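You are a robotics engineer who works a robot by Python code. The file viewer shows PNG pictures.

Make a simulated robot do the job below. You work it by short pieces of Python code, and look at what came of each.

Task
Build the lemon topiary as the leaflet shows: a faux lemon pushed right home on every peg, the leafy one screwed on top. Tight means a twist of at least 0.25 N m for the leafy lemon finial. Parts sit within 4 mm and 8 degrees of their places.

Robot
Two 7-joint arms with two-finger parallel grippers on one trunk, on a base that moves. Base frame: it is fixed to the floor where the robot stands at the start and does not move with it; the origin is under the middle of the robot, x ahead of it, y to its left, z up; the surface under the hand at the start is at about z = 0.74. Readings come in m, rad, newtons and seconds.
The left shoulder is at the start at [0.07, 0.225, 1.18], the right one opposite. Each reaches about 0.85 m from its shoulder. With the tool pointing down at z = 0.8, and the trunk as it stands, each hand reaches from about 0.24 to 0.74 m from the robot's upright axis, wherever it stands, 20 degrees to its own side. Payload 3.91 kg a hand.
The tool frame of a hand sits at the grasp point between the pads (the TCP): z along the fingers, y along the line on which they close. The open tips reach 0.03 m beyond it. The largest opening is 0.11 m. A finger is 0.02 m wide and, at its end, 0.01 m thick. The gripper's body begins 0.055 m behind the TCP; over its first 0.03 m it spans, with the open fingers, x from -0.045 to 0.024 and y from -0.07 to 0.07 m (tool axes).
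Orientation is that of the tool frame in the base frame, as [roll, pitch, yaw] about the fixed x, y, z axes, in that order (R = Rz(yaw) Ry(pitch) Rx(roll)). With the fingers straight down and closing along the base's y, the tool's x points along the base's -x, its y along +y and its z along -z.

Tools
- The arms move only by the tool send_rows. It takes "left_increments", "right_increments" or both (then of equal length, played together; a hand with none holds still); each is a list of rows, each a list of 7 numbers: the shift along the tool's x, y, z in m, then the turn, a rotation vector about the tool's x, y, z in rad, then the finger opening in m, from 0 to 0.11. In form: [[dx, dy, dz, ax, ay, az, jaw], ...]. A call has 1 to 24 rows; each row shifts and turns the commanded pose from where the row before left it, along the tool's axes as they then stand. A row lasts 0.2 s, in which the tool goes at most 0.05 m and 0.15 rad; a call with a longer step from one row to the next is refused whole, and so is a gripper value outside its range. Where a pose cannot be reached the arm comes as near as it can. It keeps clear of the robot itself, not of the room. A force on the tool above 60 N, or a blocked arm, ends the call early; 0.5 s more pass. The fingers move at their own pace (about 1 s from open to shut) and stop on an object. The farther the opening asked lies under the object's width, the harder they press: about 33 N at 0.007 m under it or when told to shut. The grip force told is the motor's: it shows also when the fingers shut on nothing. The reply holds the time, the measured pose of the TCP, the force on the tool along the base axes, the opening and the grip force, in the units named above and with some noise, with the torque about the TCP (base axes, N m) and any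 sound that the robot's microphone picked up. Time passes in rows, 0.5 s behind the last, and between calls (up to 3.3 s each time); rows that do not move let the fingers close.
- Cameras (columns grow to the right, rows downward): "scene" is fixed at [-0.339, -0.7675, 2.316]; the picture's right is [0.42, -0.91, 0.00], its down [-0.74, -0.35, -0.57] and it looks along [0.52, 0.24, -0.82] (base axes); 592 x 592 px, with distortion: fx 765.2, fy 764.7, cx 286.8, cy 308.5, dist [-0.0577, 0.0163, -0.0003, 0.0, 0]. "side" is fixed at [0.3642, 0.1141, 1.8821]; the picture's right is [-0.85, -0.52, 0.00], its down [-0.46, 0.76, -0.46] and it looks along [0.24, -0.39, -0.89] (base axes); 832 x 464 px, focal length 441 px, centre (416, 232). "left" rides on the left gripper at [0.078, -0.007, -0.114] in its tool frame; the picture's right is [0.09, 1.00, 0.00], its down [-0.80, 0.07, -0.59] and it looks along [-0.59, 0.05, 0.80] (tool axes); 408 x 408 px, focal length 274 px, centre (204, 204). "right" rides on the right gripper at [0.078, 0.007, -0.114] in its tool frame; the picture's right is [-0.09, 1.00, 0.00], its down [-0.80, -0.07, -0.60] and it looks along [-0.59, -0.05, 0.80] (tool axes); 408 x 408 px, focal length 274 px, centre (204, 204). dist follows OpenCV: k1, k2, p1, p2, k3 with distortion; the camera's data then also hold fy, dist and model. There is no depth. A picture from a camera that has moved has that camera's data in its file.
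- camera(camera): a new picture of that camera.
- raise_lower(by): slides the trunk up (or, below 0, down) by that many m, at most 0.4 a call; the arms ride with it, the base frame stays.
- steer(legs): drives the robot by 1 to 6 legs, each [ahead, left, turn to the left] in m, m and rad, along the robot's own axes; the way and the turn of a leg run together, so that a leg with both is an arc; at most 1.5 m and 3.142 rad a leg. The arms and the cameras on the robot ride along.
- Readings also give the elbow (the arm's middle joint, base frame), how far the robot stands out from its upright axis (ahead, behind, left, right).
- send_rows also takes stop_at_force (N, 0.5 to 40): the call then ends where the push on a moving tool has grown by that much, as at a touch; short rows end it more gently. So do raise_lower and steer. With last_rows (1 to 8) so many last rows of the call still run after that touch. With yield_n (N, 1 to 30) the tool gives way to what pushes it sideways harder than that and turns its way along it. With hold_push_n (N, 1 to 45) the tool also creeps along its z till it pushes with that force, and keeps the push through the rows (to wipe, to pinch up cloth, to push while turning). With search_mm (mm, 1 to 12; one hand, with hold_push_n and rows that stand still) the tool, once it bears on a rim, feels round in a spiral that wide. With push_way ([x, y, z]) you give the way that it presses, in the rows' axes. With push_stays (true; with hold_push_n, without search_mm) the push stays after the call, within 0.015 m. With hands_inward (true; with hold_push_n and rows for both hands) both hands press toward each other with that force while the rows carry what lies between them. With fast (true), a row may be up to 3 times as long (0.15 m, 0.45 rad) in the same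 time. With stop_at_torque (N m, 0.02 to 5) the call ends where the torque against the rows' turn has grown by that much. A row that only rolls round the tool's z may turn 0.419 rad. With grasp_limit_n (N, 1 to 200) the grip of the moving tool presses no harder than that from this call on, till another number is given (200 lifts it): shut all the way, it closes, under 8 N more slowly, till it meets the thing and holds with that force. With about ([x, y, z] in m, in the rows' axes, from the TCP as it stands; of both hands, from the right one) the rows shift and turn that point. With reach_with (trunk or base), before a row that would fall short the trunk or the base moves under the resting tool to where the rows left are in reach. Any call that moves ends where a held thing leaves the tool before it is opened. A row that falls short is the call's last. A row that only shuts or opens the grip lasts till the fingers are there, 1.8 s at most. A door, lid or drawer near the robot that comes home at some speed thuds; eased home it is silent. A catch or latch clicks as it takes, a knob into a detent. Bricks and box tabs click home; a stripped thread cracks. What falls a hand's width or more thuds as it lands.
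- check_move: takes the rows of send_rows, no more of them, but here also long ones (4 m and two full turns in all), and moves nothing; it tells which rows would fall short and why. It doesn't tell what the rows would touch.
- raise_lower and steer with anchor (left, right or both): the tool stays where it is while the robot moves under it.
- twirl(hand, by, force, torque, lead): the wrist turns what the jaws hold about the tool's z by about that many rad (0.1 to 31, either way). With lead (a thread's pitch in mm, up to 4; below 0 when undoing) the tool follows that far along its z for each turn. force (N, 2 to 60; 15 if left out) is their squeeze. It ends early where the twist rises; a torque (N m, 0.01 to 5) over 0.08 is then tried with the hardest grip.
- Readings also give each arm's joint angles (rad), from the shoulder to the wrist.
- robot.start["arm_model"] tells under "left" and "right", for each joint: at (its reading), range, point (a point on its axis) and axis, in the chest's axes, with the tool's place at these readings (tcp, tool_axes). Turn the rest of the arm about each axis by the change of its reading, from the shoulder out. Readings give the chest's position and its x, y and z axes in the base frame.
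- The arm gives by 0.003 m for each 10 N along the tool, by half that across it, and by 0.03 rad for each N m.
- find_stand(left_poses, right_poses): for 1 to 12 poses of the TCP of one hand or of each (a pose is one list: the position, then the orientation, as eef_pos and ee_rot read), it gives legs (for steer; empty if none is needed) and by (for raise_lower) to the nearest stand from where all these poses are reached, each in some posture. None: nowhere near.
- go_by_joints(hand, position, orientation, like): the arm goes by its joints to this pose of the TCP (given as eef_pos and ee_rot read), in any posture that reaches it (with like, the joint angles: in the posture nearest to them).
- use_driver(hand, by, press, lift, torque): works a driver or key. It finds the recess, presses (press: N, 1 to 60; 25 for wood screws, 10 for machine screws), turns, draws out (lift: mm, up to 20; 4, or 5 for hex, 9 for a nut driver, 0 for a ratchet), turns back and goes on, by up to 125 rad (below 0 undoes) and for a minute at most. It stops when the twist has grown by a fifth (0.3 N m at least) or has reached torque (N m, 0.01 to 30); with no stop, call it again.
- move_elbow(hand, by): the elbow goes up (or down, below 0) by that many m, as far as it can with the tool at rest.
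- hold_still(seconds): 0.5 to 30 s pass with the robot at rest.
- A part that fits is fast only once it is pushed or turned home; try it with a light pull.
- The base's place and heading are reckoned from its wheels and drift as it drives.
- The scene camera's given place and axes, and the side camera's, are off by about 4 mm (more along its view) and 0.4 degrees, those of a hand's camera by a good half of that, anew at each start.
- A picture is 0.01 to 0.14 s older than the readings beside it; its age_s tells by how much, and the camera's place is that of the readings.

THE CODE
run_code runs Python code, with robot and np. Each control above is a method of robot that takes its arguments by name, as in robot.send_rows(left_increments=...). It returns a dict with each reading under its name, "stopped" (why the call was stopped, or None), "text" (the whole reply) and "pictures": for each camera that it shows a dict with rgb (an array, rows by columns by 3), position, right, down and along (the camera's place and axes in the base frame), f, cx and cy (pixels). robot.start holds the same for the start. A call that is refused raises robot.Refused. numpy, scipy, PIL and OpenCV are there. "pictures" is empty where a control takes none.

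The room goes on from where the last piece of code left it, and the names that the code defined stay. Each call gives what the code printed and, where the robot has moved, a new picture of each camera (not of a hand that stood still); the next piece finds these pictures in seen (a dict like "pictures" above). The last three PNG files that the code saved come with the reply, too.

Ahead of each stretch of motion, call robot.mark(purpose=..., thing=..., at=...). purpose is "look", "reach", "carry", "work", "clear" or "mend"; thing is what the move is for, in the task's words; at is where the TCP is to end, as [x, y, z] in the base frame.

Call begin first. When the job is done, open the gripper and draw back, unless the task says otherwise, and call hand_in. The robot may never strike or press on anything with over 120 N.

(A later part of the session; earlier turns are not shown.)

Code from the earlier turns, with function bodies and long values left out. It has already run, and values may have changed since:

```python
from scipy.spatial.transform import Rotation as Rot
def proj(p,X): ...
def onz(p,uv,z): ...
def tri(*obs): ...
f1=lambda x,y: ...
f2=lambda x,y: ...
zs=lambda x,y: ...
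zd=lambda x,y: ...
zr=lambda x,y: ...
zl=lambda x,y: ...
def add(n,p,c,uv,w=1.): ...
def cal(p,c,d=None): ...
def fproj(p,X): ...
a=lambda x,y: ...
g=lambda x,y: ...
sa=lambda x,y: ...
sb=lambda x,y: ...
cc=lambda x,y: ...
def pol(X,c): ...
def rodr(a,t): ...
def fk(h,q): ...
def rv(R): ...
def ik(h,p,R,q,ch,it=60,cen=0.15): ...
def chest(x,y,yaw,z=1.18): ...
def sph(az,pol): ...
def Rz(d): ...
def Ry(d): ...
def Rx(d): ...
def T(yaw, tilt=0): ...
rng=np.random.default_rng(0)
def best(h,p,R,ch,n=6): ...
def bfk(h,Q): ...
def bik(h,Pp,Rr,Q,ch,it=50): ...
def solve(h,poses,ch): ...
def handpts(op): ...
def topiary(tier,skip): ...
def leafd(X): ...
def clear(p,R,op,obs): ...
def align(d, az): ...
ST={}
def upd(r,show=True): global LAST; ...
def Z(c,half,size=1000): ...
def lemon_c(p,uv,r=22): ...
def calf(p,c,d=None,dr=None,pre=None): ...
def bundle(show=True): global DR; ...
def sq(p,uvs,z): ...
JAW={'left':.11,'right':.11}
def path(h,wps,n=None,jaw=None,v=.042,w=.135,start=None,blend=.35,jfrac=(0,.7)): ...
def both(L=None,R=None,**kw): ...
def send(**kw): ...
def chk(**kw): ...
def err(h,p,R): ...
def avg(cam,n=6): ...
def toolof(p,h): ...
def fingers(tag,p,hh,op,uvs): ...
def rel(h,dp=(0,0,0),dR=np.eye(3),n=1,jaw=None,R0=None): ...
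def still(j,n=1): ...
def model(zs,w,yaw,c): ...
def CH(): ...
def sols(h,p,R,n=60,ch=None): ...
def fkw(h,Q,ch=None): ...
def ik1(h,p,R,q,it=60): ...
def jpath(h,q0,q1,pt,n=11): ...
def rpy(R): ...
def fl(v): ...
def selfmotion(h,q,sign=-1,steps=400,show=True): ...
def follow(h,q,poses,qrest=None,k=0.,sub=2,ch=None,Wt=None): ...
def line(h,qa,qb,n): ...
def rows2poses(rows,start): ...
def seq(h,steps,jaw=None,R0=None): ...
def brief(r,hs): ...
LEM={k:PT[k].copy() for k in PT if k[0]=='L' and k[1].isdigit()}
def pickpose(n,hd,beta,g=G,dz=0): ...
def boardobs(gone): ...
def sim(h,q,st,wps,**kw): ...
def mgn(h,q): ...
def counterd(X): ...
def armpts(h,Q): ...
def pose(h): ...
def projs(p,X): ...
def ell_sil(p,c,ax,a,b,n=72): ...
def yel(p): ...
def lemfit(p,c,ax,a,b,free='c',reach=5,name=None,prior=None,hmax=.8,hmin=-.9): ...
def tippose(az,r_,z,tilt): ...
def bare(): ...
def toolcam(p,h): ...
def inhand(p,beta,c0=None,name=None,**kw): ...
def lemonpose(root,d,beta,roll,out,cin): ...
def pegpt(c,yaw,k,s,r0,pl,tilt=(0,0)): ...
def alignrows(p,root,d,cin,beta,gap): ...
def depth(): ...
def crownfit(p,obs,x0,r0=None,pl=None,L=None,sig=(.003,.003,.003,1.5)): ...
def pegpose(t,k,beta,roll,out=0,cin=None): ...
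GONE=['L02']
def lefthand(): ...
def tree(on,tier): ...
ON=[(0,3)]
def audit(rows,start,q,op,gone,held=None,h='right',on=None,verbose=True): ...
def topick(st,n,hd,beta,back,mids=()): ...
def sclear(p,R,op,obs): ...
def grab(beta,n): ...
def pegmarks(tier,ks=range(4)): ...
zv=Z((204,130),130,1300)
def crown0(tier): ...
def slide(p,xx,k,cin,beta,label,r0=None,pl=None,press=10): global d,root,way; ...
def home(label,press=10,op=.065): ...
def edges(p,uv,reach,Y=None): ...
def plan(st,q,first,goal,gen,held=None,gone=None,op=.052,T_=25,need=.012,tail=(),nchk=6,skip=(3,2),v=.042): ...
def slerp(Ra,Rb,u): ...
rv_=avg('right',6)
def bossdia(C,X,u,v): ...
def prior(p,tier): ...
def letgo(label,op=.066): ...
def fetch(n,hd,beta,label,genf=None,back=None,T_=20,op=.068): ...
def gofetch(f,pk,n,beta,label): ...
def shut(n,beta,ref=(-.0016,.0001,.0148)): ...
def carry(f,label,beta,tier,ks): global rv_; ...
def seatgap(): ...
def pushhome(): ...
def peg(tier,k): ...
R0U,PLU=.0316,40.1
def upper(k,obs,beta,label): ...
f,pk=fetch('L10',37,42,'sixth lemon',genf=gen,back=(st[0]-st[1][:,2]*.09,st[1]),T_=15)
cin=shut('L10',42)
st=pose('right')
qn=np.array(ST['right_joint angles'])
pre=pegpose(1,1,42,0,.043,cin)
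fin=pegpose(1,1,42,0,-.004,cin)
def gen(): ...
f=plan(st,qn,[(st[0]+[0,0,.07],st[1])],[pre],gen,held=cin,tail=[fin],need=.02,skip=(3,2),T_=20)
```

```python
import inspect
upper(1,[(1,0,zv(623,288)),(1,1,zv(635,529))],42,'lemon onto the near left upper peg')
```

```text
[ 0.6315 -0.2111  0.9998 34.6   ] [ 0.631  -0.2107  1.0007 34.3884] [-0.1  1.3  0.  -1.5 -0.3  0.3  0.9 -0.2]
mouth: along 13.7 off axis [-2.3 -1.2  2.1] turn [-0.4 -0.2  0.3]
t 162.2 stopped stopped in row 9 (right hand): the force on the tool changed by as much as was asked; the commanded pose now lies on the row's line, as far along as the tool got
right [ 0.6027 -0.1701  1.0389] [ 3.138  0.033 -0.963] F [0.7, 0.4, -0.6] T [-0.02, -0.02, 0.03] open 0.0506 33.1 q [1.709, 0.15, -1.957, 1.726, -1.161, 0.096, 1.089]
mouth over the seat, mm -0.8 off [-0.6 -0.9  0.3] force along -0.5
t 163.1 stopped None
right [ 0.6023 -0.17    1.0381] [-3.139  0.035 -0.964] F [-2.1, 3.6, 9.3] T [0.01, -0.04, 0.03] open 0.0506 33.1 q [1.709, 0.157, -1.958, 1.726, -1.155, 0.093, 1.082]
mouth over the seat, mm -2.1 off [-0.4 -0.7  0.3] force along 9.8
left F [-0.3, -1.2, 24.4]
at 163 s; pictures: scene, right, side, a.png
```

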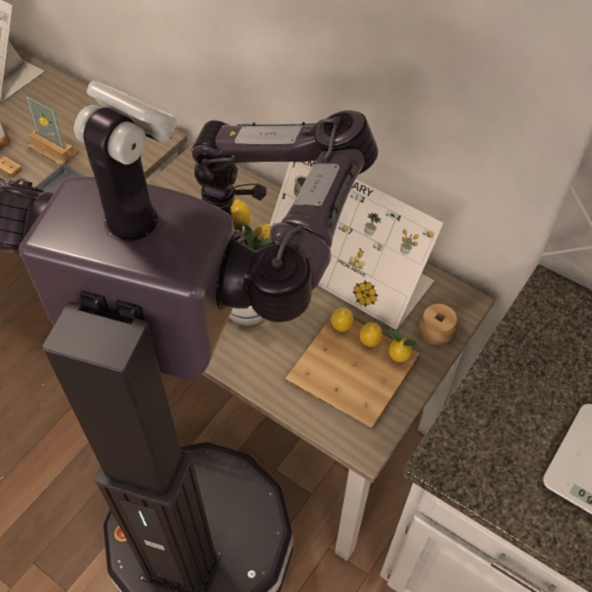

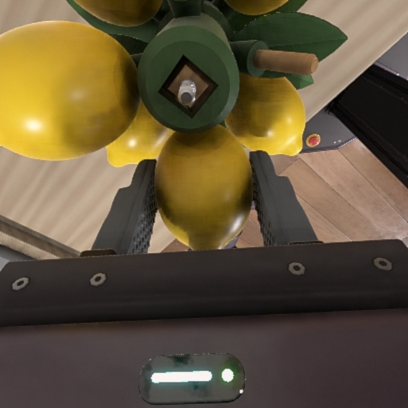

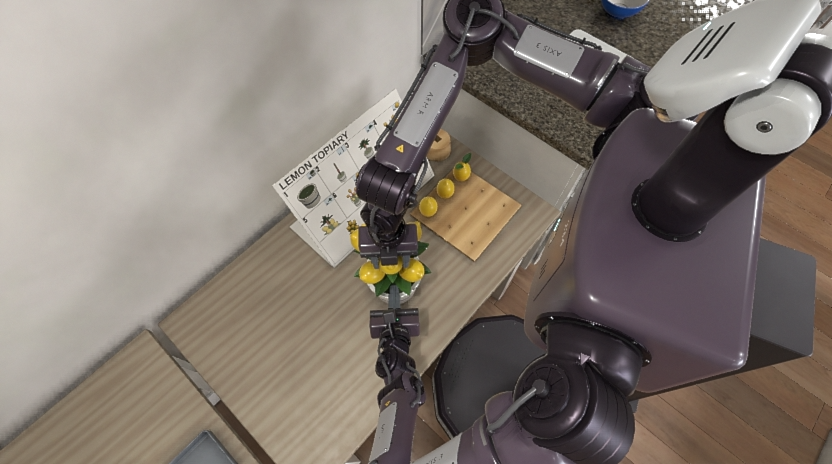

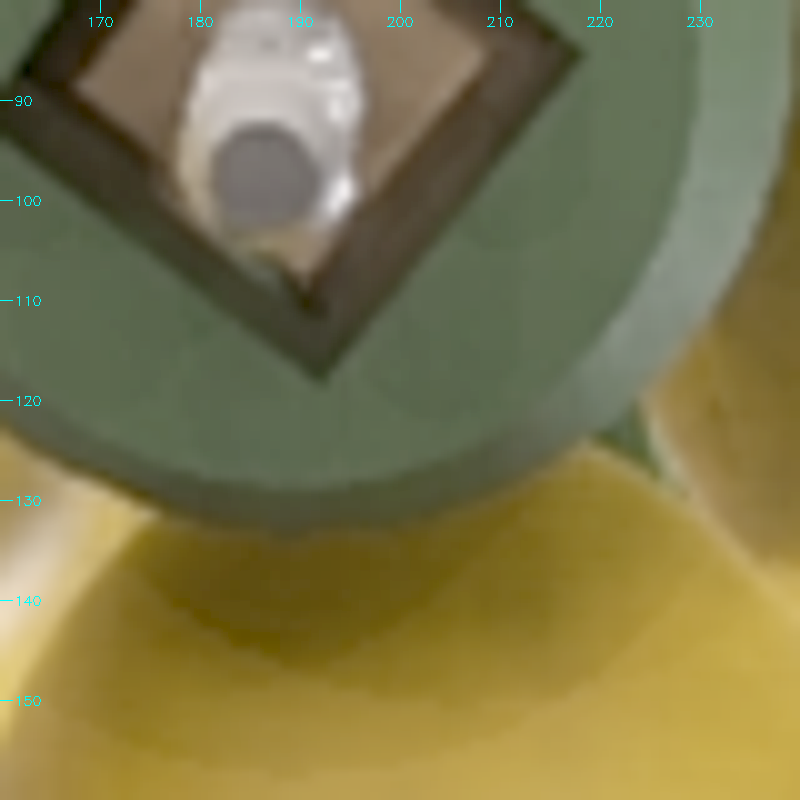

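```python
letgo('sixth lemon'); ON.append((1,1))
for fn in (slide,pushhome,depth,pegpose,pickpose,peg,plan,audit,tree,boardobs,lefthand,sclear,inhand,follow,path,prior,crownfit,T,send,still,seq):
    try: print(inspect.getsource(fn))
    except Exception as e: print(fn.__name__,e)
print(LEM)
```

```text
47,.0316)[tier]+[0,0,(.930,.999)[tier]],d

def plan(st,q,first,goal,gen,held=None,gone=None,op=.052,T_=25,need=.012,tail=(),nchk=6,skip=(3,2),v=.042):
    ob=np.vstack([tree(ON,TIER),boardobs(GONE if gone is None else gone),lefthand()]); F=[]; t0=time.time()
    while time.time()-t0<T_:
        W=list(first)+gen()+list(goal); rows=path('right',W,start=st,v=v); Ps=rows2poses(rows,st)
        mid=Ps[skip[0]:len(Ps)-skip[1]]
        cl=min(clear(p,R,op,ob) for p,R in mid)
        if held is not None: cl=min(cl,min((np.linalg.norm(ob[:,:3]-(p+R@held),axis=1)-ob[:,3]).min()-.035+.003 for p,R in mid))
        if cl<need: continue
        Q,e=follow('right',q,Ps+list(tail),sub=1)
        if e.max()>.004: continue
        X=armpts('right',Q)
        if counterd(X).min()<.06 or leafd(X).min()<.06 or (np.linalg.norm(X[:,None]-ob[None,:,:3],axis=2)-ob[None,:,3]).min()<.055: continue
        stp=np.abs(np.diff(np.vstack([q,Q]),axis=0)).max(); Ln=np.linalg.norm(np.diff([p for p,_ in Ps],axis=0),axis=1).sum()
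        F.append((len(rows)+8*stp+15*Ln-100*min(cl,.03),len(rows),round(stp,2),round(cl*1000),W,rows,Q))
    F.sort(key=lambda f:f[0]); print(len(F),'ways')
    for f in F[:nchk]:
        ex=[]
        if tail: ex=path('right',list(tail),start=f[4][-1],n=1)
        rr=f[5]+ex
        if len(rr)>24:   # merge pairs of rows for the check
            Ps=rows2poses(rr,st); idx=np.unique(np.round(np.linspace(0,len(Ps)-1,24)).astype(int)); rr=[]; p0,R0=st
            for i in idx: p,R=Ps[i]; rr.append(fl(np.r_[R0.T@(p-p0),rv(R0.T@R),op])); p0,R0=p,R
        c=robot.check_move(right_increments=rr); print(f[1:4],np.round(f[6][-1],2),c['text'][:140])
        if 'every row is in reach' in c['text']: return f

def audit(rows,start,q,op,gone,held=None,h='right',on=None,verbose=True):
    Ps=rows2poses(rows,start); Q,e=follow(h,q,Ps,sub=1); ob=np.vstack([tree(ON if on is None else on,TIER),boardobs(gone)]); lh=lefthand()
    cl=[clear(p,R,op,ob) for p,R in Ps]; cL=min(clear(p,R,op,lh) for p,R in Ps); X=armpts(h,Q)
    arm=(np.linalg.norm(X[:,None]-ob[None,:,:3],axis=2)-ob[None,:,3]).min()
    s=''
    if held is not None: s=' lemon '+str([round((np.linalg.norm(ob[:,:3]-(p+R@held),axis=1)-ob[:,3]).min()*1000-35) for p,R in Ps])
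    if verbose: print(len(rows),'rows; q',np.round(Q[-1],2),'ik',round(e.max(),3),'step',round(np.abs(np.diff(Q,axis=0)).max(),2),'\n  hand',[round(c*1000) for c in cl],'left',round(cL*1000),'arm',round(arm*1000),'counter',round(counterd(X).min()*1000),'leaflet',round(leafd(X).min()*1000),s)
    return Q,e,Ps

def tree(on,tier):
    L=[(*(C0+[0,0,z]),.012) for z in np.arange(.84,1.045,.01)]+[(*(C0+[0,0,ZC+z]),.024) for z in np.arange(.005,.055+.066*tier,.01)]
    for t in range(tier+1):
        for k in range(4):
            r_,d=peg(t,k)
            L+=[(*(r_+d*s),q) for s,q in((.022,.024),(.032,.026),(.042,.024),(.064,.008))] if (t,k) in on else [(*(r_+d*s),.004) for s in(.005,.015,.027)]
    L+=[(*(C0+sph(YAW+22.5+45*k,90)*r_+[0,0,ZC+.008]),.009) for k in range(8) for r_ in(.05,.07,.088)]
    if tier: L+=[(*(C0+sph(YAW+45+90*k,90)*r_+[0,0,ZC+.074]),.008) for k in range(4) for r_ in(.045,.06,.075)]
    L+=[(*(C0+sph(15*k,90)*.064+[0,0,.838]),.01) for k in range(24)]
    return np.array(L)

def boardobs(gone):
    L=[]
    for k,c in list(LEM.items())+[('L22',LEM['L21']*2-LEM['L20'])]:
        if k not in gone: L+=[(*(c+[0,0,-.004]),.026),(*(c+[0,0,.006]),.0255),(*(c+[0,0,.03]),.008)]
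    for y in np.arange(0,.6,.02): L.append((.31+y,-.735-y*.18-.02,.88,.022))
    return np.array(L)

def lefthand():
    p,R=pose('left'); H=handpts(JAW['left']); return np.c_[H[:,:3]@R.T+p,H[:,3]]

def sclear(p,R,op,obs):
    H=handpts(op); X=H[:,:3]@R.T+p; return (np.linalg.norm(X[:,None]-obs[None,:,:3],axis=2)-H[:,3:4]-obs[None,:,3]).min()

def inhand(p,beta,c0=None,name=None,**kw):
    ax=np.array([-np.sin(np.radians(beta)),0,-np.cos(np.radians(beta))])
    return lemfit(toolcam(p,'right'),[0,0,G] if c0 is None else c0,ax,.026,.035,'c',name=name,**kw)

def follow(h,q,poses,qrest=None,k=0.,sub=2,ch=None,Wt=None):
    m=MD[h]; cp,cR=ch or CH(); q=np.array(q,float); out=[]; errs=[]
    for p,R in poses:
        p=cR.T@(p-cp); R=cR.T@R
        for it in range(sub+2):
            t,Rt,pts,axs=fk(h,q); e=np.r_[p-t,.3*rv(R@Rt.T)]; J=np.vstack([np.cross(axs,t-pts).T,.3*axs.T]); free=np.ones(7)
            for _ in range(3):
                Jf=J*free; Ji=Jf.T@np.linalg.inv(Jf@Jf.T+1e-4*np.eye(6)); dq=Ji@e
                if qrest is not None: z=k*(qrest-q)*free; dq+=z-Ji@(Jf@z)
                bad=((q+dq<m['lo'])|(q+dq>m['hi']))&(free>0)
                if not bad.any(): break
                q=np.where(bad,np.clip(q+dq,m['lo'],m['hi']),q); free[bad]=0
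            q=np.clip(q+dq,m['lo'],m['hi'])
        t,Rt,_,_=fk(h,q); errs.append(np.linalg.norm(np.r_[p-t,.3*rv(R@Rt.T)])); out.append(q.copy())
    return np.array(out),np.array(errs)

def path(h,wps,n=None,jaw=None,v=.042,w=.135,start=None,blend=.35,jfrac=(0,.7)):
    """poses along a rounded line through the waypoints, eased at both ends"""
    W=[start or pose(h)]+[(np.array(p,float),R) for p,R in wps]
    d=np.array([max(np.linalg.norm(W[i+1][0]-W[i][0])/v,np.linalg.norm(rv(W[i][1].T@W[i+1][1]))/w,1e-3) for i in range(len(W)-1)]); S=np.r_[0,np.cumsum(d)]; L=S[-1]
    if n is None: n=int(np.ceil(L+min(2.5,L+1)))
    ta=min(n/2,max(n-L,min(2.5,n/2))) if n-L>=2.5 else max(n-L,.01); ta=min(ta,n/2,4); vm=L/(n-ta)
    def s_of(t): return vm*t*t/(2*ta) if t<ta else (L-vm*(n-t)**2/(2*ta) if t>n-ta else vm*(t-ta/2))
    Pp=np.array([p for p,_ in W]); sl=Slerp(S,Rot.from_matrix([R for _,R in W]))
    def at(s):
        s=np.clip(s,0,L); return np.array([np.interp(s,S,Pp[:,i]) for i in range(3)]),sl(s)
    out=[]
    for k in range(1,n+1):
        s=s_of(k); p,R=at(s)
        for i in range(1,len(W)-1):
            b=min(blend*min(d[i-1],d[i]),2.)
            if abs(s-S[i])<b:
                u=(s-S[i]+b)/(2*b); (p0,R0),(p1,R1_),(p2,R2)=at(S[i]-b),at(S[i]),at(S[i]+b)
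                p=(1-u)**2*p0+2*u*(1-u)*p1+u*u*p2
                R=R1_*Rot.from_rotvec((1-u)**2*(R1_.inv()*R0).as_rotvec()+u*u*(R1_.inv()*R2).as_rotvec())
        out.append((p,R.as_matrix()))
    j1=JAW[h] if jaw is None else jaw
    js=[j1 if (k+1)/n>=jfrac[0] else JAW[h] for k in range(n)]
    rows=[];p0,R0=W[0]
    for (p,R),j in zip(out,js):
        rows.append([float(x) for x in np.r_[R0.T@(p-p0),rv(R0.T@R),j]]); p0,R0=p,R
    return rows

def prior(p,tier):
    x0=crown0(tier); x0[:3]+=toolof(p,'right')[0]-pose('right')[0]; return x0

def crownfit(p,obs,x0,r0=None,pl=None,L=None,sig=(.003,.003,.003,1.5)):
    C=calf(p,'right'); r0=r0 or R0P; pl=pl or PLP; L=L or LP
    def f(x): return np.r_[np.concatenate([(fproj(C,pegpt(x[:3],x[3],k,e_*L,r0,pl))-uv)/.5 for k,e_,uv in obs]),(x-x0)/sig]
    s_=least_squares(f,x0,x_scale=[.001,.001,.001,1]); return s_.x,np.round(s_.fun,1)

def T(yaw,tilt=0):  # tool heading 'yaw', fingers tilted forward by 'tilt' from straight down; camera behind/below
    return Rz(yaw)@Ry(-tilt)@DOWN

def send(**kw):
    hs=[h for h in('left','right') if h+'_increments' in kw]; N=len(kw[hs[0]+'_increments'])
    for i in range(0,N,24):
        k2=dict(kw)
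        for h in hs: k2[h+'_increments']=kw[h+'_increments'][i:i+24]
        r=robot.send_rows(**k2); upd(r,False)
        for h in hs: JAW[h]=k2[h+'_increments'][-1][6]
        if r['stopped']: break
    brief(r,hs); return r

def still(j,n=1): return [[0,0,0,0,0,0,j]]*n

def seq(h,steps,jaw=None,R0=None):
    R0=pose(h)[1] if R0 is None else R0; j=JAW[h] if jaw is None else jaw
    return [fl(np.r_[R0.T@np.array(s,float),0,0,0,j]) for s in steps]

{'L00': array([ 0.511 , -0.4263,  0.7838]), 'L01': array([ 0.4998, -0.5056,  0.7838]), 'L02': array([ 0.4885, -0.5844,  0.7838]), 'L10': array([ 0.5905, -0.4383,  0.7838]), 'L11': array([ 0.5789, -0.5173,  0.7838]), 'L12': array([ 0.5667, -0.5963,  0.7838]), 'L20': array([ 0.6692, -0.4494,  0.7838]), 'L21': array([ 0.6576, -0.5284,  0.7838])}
at 164 s; pictures: scene, right, side
```

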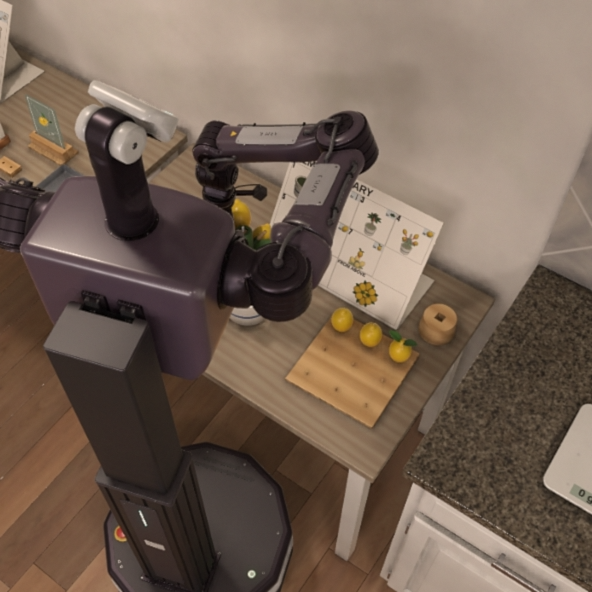

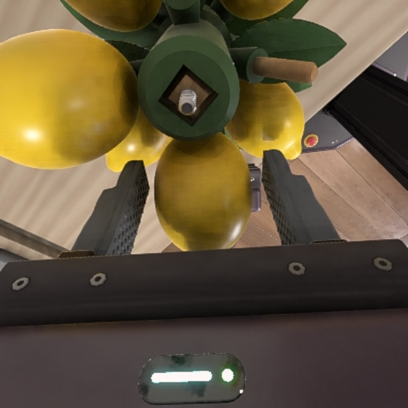

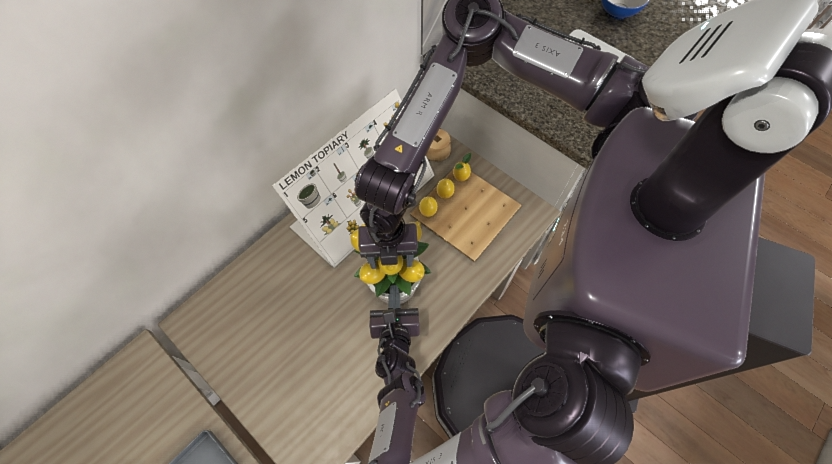

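```python
st=pose('right'); qn=np.array(ST['right_joint angles']); print(st[0],np.round(rpy(st[1]),2),qn)
```

```text
[ 0.6033 -0.1718  1.0363] [ 3.14  0.04 -0.96] [ 1.703  0.155 -1.96   1.721 -1.159  0.098  1.079]
at 164 s; pictures: none, as the robot has not moved
```

```python
c25=np.array([-.0007,.0003,.012])
for k,on in ((2,ON),(3,ON+[(1,2)])):
    ob=tree(on,1)
    for beta in (10,25,42):
        for roll in (165,180,195,210):
            pre_=pegpose(1,k,beta,roll,.043,c25); fin_=pegpose(1,k,beta,roll,-.003,c25)
            cl=[round(sclear(*fin_,op,ob)*1000) for op in (.051,.066)]
            z=fin_[1][:,2]
            print(k,beta,roll,'clear',cl,'tool z az',round(np.degrees(np.arctan2(z[1],z[0]))),'tilt',round(np.degrees(np.arccos(-z[2]))),np.round(fin_[0],3))
for k,roll in((2,180),(2,195),(3,180)):
    print(k,roll); _=sols('right',*pegpose(1,k,25,roll,0,c25))
for n,hd in(('L20',-8),('L20',15),('L21',-8),('L21',-50)):
    print(n,hd); _=sols('right',*pickpose(n,hd,25))
```

```text
2 10 165 clear [5, 1] tool z az 31 tilt 50 [ 0.583 -0.245  1.028]
2 10 180 clear [9, 7] tool z az 35 tilt 50 [ 0.583 -0.246  1.028]
2 10 195 clear [12, 15] tool z az 38 tilt 50 [ 0.584 -0.246  1.028]
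2 10 210 clear [6, 9] tool z az 41 tilt 49 [ 0.584 -0.247  1.029]
2 25 165 clear [6, 1] tool z az 28 tilt 65 [ 0.581 -0.245  1.026]
2 25 180 clear [9, 6] tool z az 35 tilt 65 [ 0.582 -0.247  1.026]
2 25 195 clear [11, 14] tool z az 42 tilt 65 [ 0.583 -0.248  1.026]
2 25 210 clear [5, 9] tool z az 48 tilt 63 [ 0.584 -0.248  1.026]
2 42 165 clear [5, 1] tool z az 25 tilt 81 [ 0.58  -0.245  1.022]
2 42 180 clear [9, 6] tool z az 35 tilt 82 [ 0.581 -0.247  1.022]
2 42 195 clear [12, 14] tool z az 45 tilt 81 [ 0.583 -0.249  1.022]
2 42 210 clear [6, 10] tool z az 55 tilt 79 [ 0.585 -0.25   1.023]
3 10 165 clear [5, 1] tool z az 121 tilt 50 [ 0.666 -0.261  1.028]
3 10 180 clear [9, 7] tool z az 125 tilt 50 [ 0.667 -0.261  1.028]
3 10 195 clear [5, 1] tool z az 128 tilt 50 [ 0.667 -0.26   1.028]
3 10 210 clear [4, -1] tool z az 131 tilt 49 [ 0.668 -0.259  1.029]
3 25 165 clear [6, 1] tool z az 118 tilt 65 [ 0.666 -0.263  1.026]
3 25 180 clear [8, 6] tool z az 125 tilt 65 [ 0.668 -0.262  1.026]
3 25 195 clear [5, 1] tool z az 132 tilt 65 [ 0.669 -0.261  1.026]
3 25 210 clear [3, -2] tool z az 138 tilt 63 [ 0.67  -0.26   1.026]
3 42 165 clear [5, 1] tool z az 115 tilt 81 [ 0.666 -0.264  1.022]
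3 42 180 clear [9, 6] tool z az 125 tilt 82 [ 0.668 -0.262  1.022]
3 42 195 clear [5, 1] tool z az 135 tilt 81 [ 0.67  -0.261  1.022]
3 42 210 clear [3, -2] tool z az 145 tilt 79 [ 0.671 -0.259  1.023]
2 180
    0.27 [ 0.22  0.93 -1.46  2.25  0.79 -0.54  0.42] elbow [ 0.38 -0.67  1.18]
    0.14 [ 2.82  2.39  2.28  2.26  0.48 -0.45  0.23] elbow [ 0.27 -0.65  1.15]
2 195
    0.25 [ 0.25  1.02 -1.41  2.26  0.57 -0.48  0.37] elbow [ 0.38 -0.69  1.21]
    0.12 [ 2.85  2.3   2.35  2.27  0.28 -0.42  0.18] elbow [ 0.28 -0.67  1.17]
3 180
    0.5 [ 1.26  0.65 -1.74  1.24 -0.97  1.01  0.21] elbow [ 0.56 -0.59  1.3 ]
L20 -8
    0.95 [ 0.37  0.88 -1.21  1.56 -0.29 -0.79  1.77] elbow [ 0.41 -0.66  1.19]
    0.94 [-0.08  0.64 -0.56  1.57 -0.17 -0.87  1.17] elbow [ 0.32 -0.62  1.13]
L20 15
    0.96 [-0.12  0.66 -0.44  1.55 -0.37 -0.67  0.87] elbow [ 0.31 -0.63  1.13]
    0.96 [ 0.27  0.93 -1.08  1.56 -0.3  -0.56  1.33] elbow [ 0.39 -0.67  1.19]
L21 -8
    0.94 [-0.2   0.78 -0.43  1.58 -0.27 -0.72  1.24] elbow [ 0.3  -0.66  1.16]
    0.93 [ 0.21  1.03 -1.06  1.58 -0.25 -0.65  1.68] elbow [ 0.38 -0.69  1.21]
    0.75 [-0.33  0.35  0.01  1.58 -0.22 -0.81  0.64] elbow [ 0.24 -0.57  1.1 ]
    0.02 [ 1.23 -0.38  2.44  1.58  0.25 -0.64 -2.32] elbow [ 0.55 -0.32  1.27]
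L21 -50
    0.87 [-0.16  0.49 -0.36  1.52  0.1  -1.13  1.38] elbow [ 0.3  -0.59  1.11]
    0.16 [ 1.24  0.67 -2.37  1.47 -0.68 -0.59 -2.84] elbow [ 0.55 -0.6   1.28]
at 164 s; pictures: none, as the robot has not moved
```

```python
hd=25; beta=25
pk=pickpose('L20',hd,beta)
print('pick clear',round(sclear(*pk,.068,boardobs(GONE+['L20']))*1000), 'leaflet',leafd(handpts(.068)[:,:3]@pk[1].T+pk[0]).min())
def gen():
    return [(np.array([rng.uniform(.54,.64),rng.uniform(-.42,-.3),rng.uniform(1.05,1.16)]),slerp(st[1],pk[1],rng.uniform(.3,.8))@Rot.from_rotvec(rng.normal(0,.12,3)).as_matrix())]
res=fetch('L20',hd,beta,'seventh lemon',genf=gen,back=(st[0]-st[1][:,2]*.09,st[1]))
```

```text
pick clear 6 leaflet 0.04806648172926962
242 ways
(20, np.float64(0.13), 12) [ 1.04  0.92 -2.14  1.55 -0.11 -0.37  1.69] every row is in reach
20 rows; q [ 1.04  0.92 -2.14  1.55 -0.11 -0.37  1.69] ik 0.0 step 0.13 
  hand [6, 9, 27, 41, 22, 15, 19, 36, 39, 30, 33, 44, 59, 71, 79, 50, 22, 12, 8, 6] left 13 arm 116 counter 257 leaflet 191
at 164 s; pictures: scene, side
```

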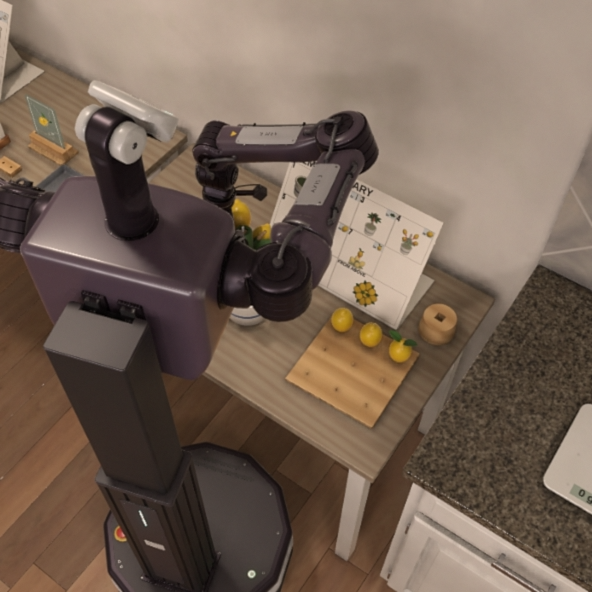

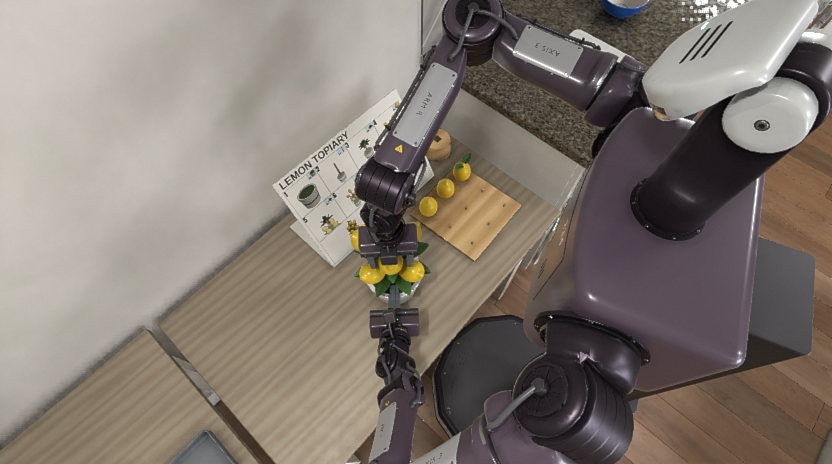

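```python
for h_ in (-8,5,15,25,35,45,55):
    print(h_,round(sclear(*pickpose('L20',h_,25),.068,boardobs(GONE+['L20']))*1000),end='; ')
print([ (np.round(w[0],3)) for w in res[0][4]])
```

```text
-8 7; 5 5; 15 4; 25 6; 35 11; 45 16; 55 22; def handpts(op):
    L=[]
    for s in(-1,1):
        for z in np.arange(-.05,.026,.0125):
            for x in(-.005,.005): L.append((x,s*(op/2+.006),z,.007 if z>-.005 else .01))
    for y in np.arange(-.05,.051,.025):
        for z in(-.075,-.095): L.append((0,y,z,.025))
    L+=[(-.027,0,-.075,.02),(-.027,0,-.1,.02),(0,0,-.13,.038),(0,0,-.16,.038),(0,0,-.19,.05),(.085,0,-.124,.022),(.05,0,-.125,.012)]
    return np.array(L)

[array([ 0.606, -0.174,  1.126]), array([ 0.619, -0.315,  1.051]), array([ 0.646, -0.46 ,  0.86 ]), array([ 0.665, -0.452,  0.795])]
at 164 s; pictures: none, as the robot has not moved
```

```python
hd=42; pk=pickpose('L20',hd,beta); hov=(pk[0]-pk[1][:,2]*.05+[0,0,.02],pk[1])
def gen():
    return [(np.array([rng.uniform(.56,.66),rng.uniform(-.44,-.33),rng.uniform(1.06,1.16)]),slerp(st[1],pk[1],rng.uniform(.3,.8))@Rot.from_rotvec(rng.normal(0,.12,3)).as_matrix())]
JAW['right']=.066
f=plan(st,qn,[(st[0]-st[1][:,2]*.09,st[1])],[hov,pk],gen,gone=GONE+['L20'],op=.068,T_=20,need=.025,skip=(2,3))
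_=audit(f[5],st,qn,.068,GONE+['L20']); print([ (np.round(w[0],3)) for w in f[4]])
```

```text
282 ways
(18, np.float64(0.16), 28) [ 1.06  0.93 -2.16  1.5  -0.11 -0.18  1.41] every row is in reach
18 rows; q [ 1.06  0.93 -2.16  1.5  -0.11 -0.18  1.41] ik 0.0 step 0.16 
  hand [6, 9, 29, 43, 32, 28, 39, 50, 59, 50, 51, 68, 86, 69, 31, 21, 15, 13] left 13 arm 107 counter 245 leaflet 179 
[array([ 0.606, -0.174,  1.126]), array([ 0.63 , -0.354,  1.061]), array([ 0.65 , -0.467,  0.86 ]), array([ 0.665, -0.453,  0.795])]
at 164 s; pictures: scene, side
```

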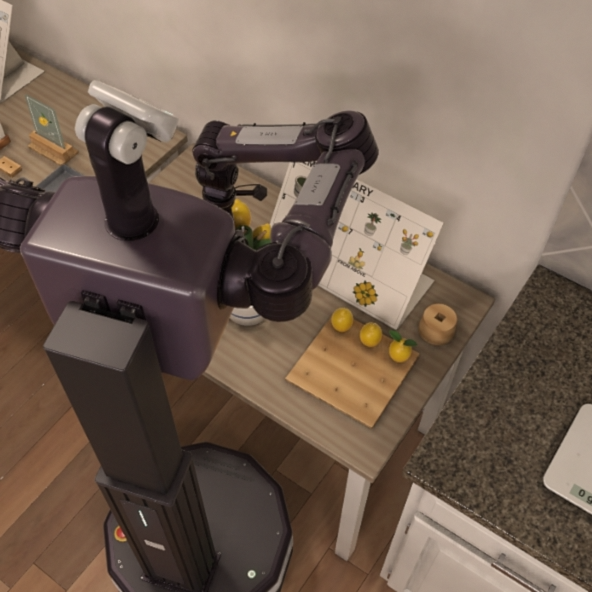

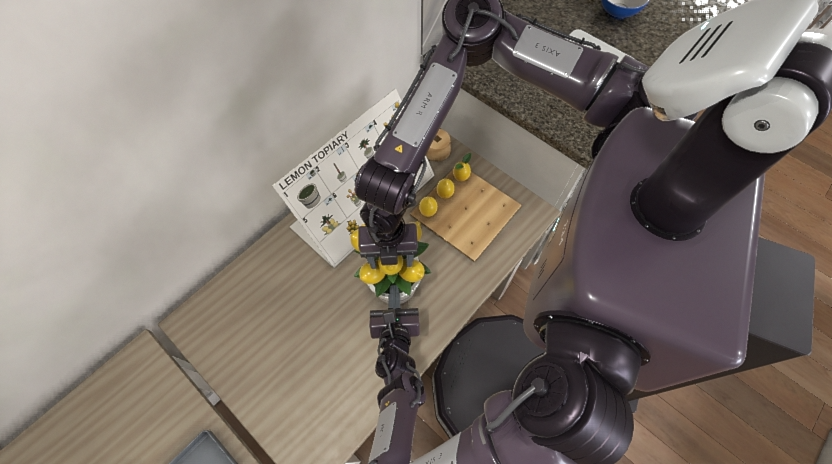

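```python
gofetch(f,pk,'L20',beta,'seventh lemon')
```

```text
t 168.0 stopped None
right [ 0.6645 -0.4561  0.7934] [-3.139  0.437 -2.408] F [0.3, -0.2, -0.4] T [0.03, -0.01, 0.01] open 0.0658 0.1 q [1.065, 0.935, -2.159, 1.517, -0.106, -0.201, 1.41]
right miss mm [-1.8 -2.3 -0.7] deg [-0.01 -0.09 -0.06]
(array([-0.0037, -0.0009,  0.016 ]), 0.026, 0.035, 57, 0.53)
expected [-0.0029  0.0005  0.0126]
at 168 s; pictures: scene, right, side, a.png
```

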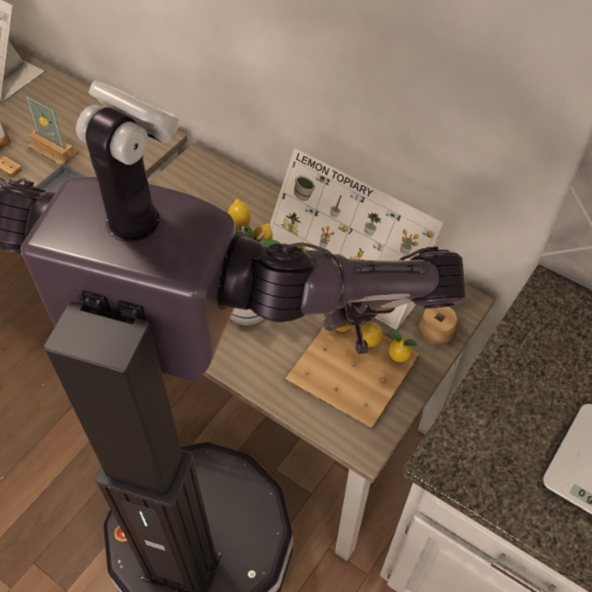

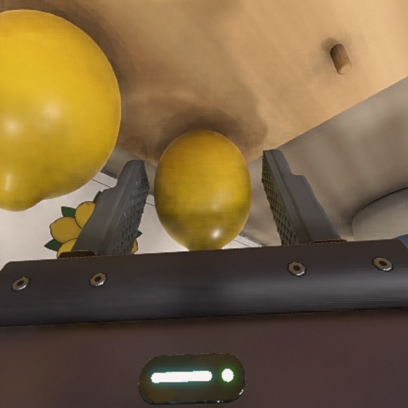

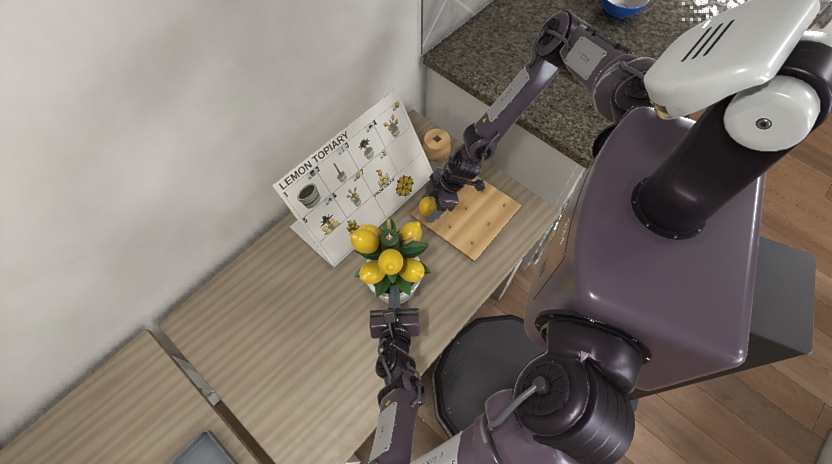

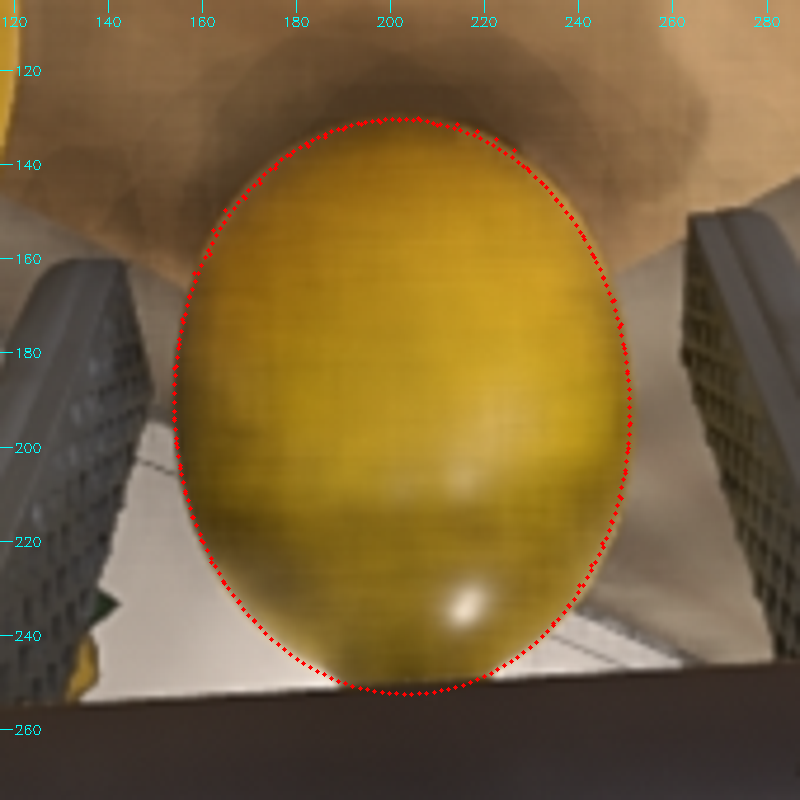

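```python
c_=shut('L20',25,ref=np.array([-.0011,.0001,.0127])); cin=c_-[.001,0,-.0018]+[.0004,.0001,-.0007]; print(cin)
st=pose('right'); qn=np.array(ST['right_joint angles'])
roll=190; pre=pegpose(1,2,25,roll,.046,cin); fin=pegpose(1,2,25,roll,-.004,cin)
def gen():
    return [(np.array([rng.uniform(.53,.62),rng.uniform(-.42,-.3),rng.uniform(.98,1.08)]),slerp(st[1],pre[1],rng.uniform(.4,.9))@Rot.from_rotvec(rng.normal(0,.08,3)).as_matrix())]
f=plan(st,qn,[(st[0]+[0,0,.07],st[1])],[pre],gen,held=cin,tail=[fin],need=.02,T_=15)
if f: _=audit(f[5],st,qn,.052,GONE,held=cin); print([np.round(w[0],3) for w in f[4]])
```

```text
t 168.8 stopped None
right [ 0.6672 -0.4525  0.7935] [-3.141  0.439 -2.408] F [0.2, -0.4, -0.1] T [-0.02, -0.01, -0.01] open 0.0502 33.1 q [1.061, 0.923, -2.154, 1.503, -0.112, -0.197, 1.414]
in hand (array([0.0009, 0.0001, 0.0124]), 0.026, 0.035, 56, 0.9)
[0.0013 0.0002 0.0117]
251 ways
(12, np.float64(0.21), 27) [ 0.93  0.9  -2.18  2.22  0.94 -0.62  0.59] every row is in reach
12 rows; q [ 0.92  1.01 -2.23  2.4   1.02 -0.6   0.44] ik 0.0 step 0.21 
  hand [19, 32, 50, 83, 71, 52, 41, 56, 53, 35, 35, 38] left 19 arm 112 counter 247 leaflet 181  lemon [19, 22, 41, 76, 73, 54, 40, 44, 49, 24, 13, 12]
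[array([ 0.668, -0.453,  0.863]), array([ 0.575, -0.357,  1.046]), array([ 0.557, -0.264,  1.065])]
at 169 s; pictures: scene, right, side
```

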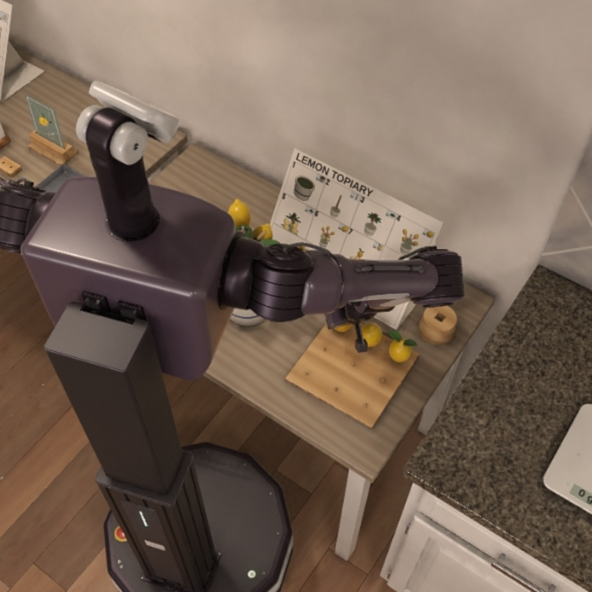

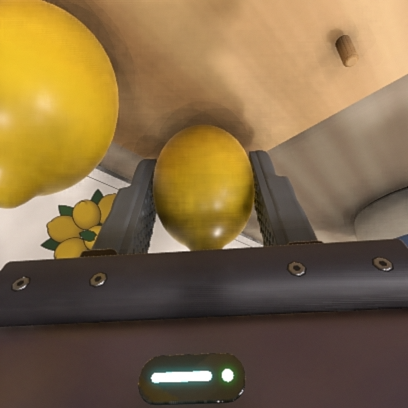

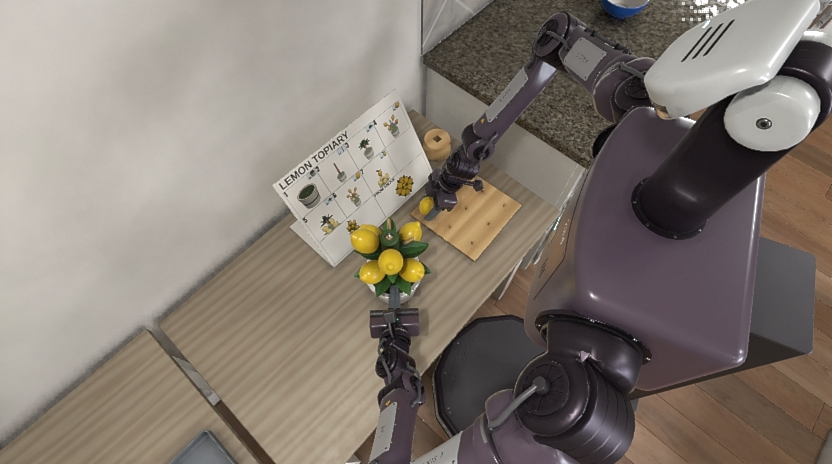

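```python
carry(f,'seventh lemon',25,1,[2])
```

```text
t 171.6 stopped None
right [ 0.5589 -0.2664  1.065 ] [-2.889  1.117 -2.179] F [-0.6, 0.5, -0.1] T [-0.02, -0.03, 0.0] open 0.0502 33.4 q [0.808, 1.035, -2.101, 2.412, 0.976, -0.593, 0.396]
right miss mm [ 0.5 -2.3  0.1] deg [ 0.06  0.05 -0.21]
[-1.8, 0.5, 25.1]
(array([0.0013, 0.0001, 0.012 ]), 0.026, 0.035, 54, 0.88)
at 172 s; pictures: scene, right, side, a.png
```

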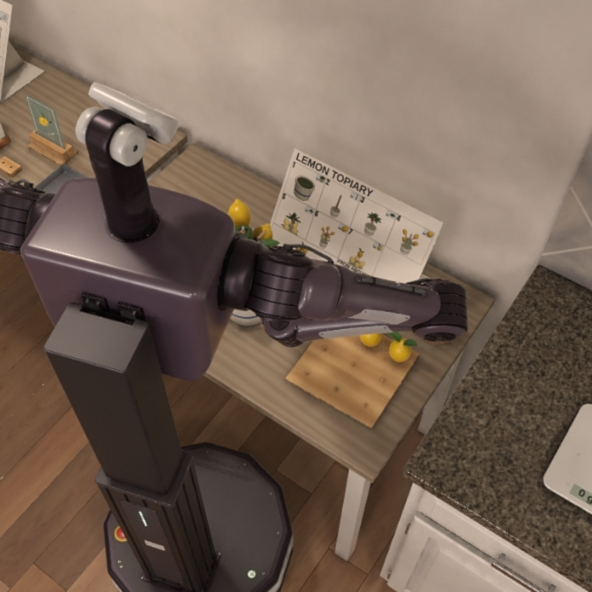

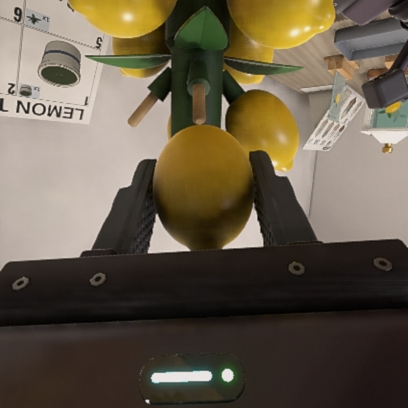

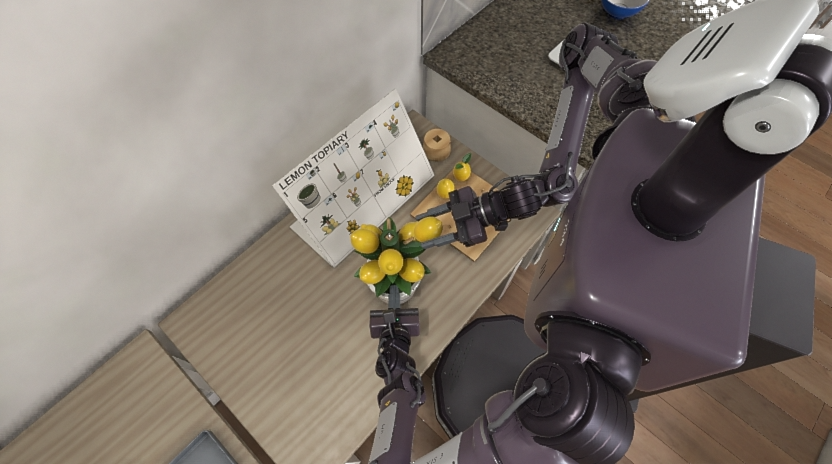

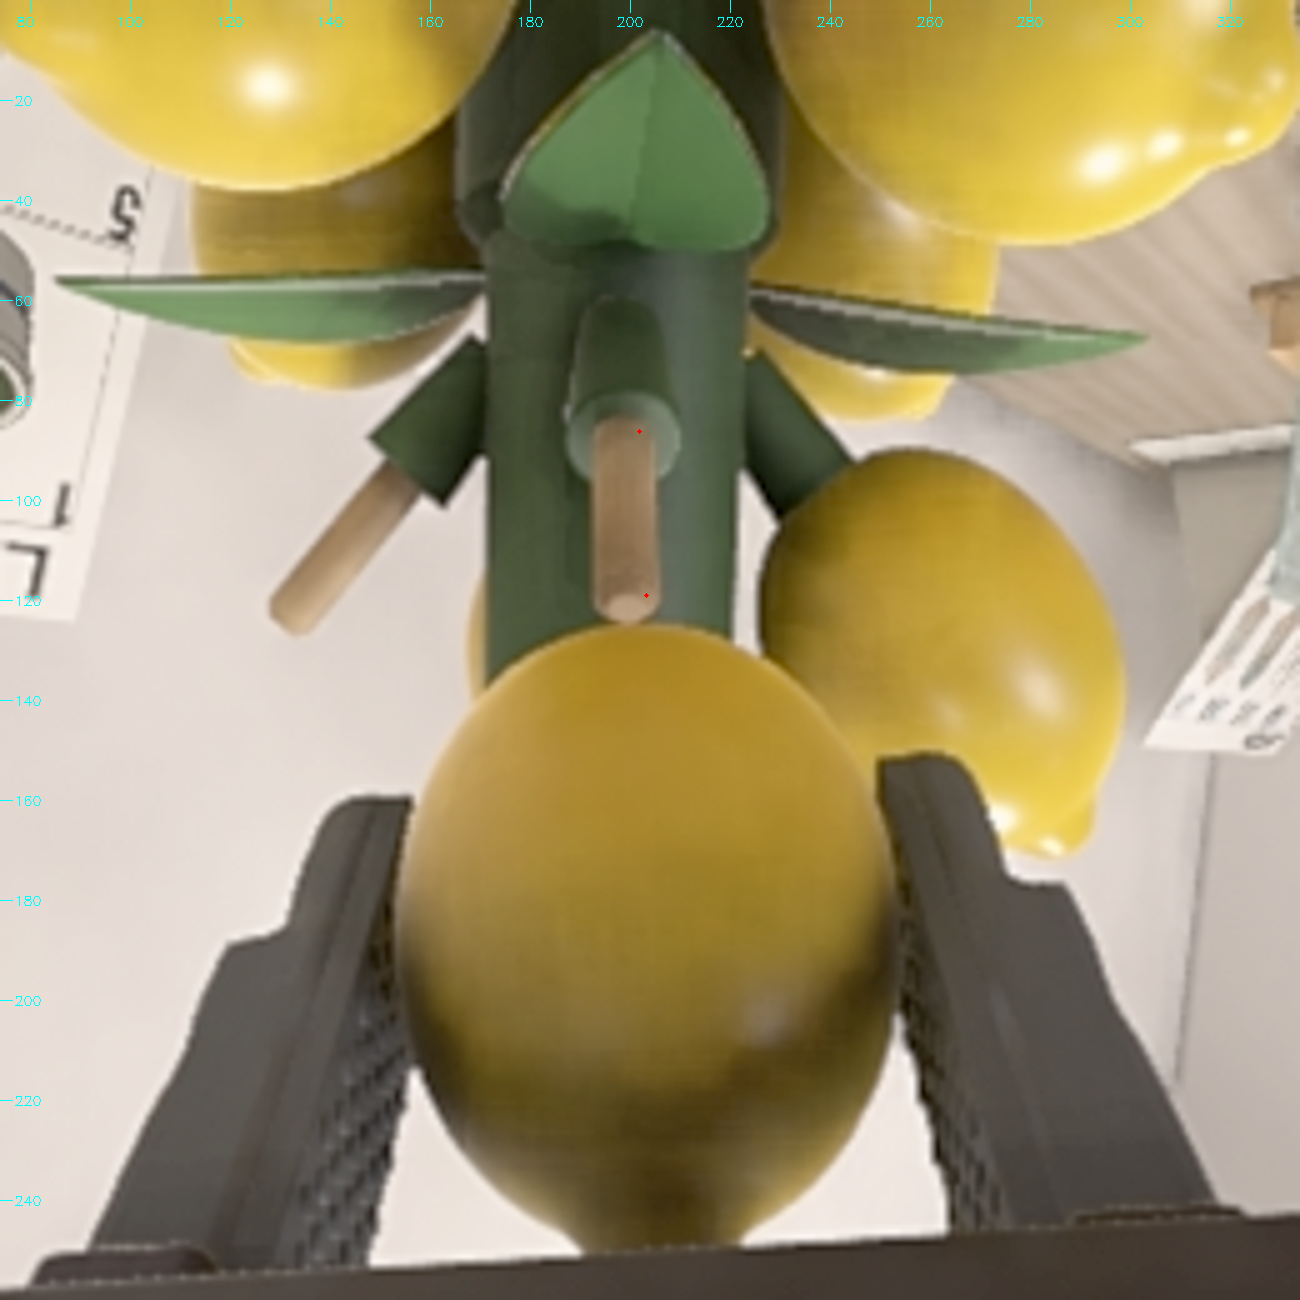

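```python
obs=[(2,0,zv(624,436)),(2,1,zv(627,607)),(3,0,zv(408,471)),(3,1,zv(285,620))]
xx,fn=crownfit(rv_,obs,prior(rv_,1),r0=R0U,pl=PLU,sig=(.0015,.0015,.001,1.2)); print(prior(rv_,1),xx,fn)
if np.abs(fn).max()<3.5: upper(2,obs,25,'lemon onto the near right upper peg')
```

```text
[ 0.6315 -0.2115  0.9989 34.6   ] [ 0.6327 -0.2128  0.9999 35.9156] [ 0.3  0.7  0.2 -1.8  0.2  0.4 -0.6  0.7  0.8 -0.9  1.   1.1]
[ 0.6315 -0.2115  0.9989 34.6   ] [ 0.6327 -0.2128  0.9999 35.9156] [ 0.3  0.7  0.2 -1.8  0.2  0.4 -0.6  0.7  0.8 -0.9  1.   1.1]
mouth: along 16.0 off axis [ 1.2  1.1 -0.6] turn [-0.9 -0.2  0.4]
t 174.3 stopped stopped in row 9 (right hand): the force on the tool changed by as much as was asked; the commanded pose now lies on the row's line, as far along as the tool got
right [ 0.5845 -0.2459  1.0314] [-2.906  1.12  -2.187] F [-1.0, -0.1, -0.4] T [0.03, -0.02, 0.01] open 0.0502 32.4 q [0.82, 0.948, -2.042, 2.25, 0.867, -0.595, 0.55]
mouth over the seat, mm -1.4 off [0.7 3.7 2.3] force along 0.3
t 175.3 stopped None
right [ 0.5867 -0.2447  1.0309] [-2.902  1.129 -2.183] F [-1.9, -2.1, 9.3] T [-0.01, -0.13, -0.02] open 0.0502 33.4 q [0.819, 0.941, -2.039, 2.241, 0.869, -0.59, 0.553]
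mouth over the seat, mm -3.4 off [1.8 4.1 3.2] force along 8.9
left F [0.5, 0.3, 24.9]
at 175 s; pictures: scene, right, side, a.png
```

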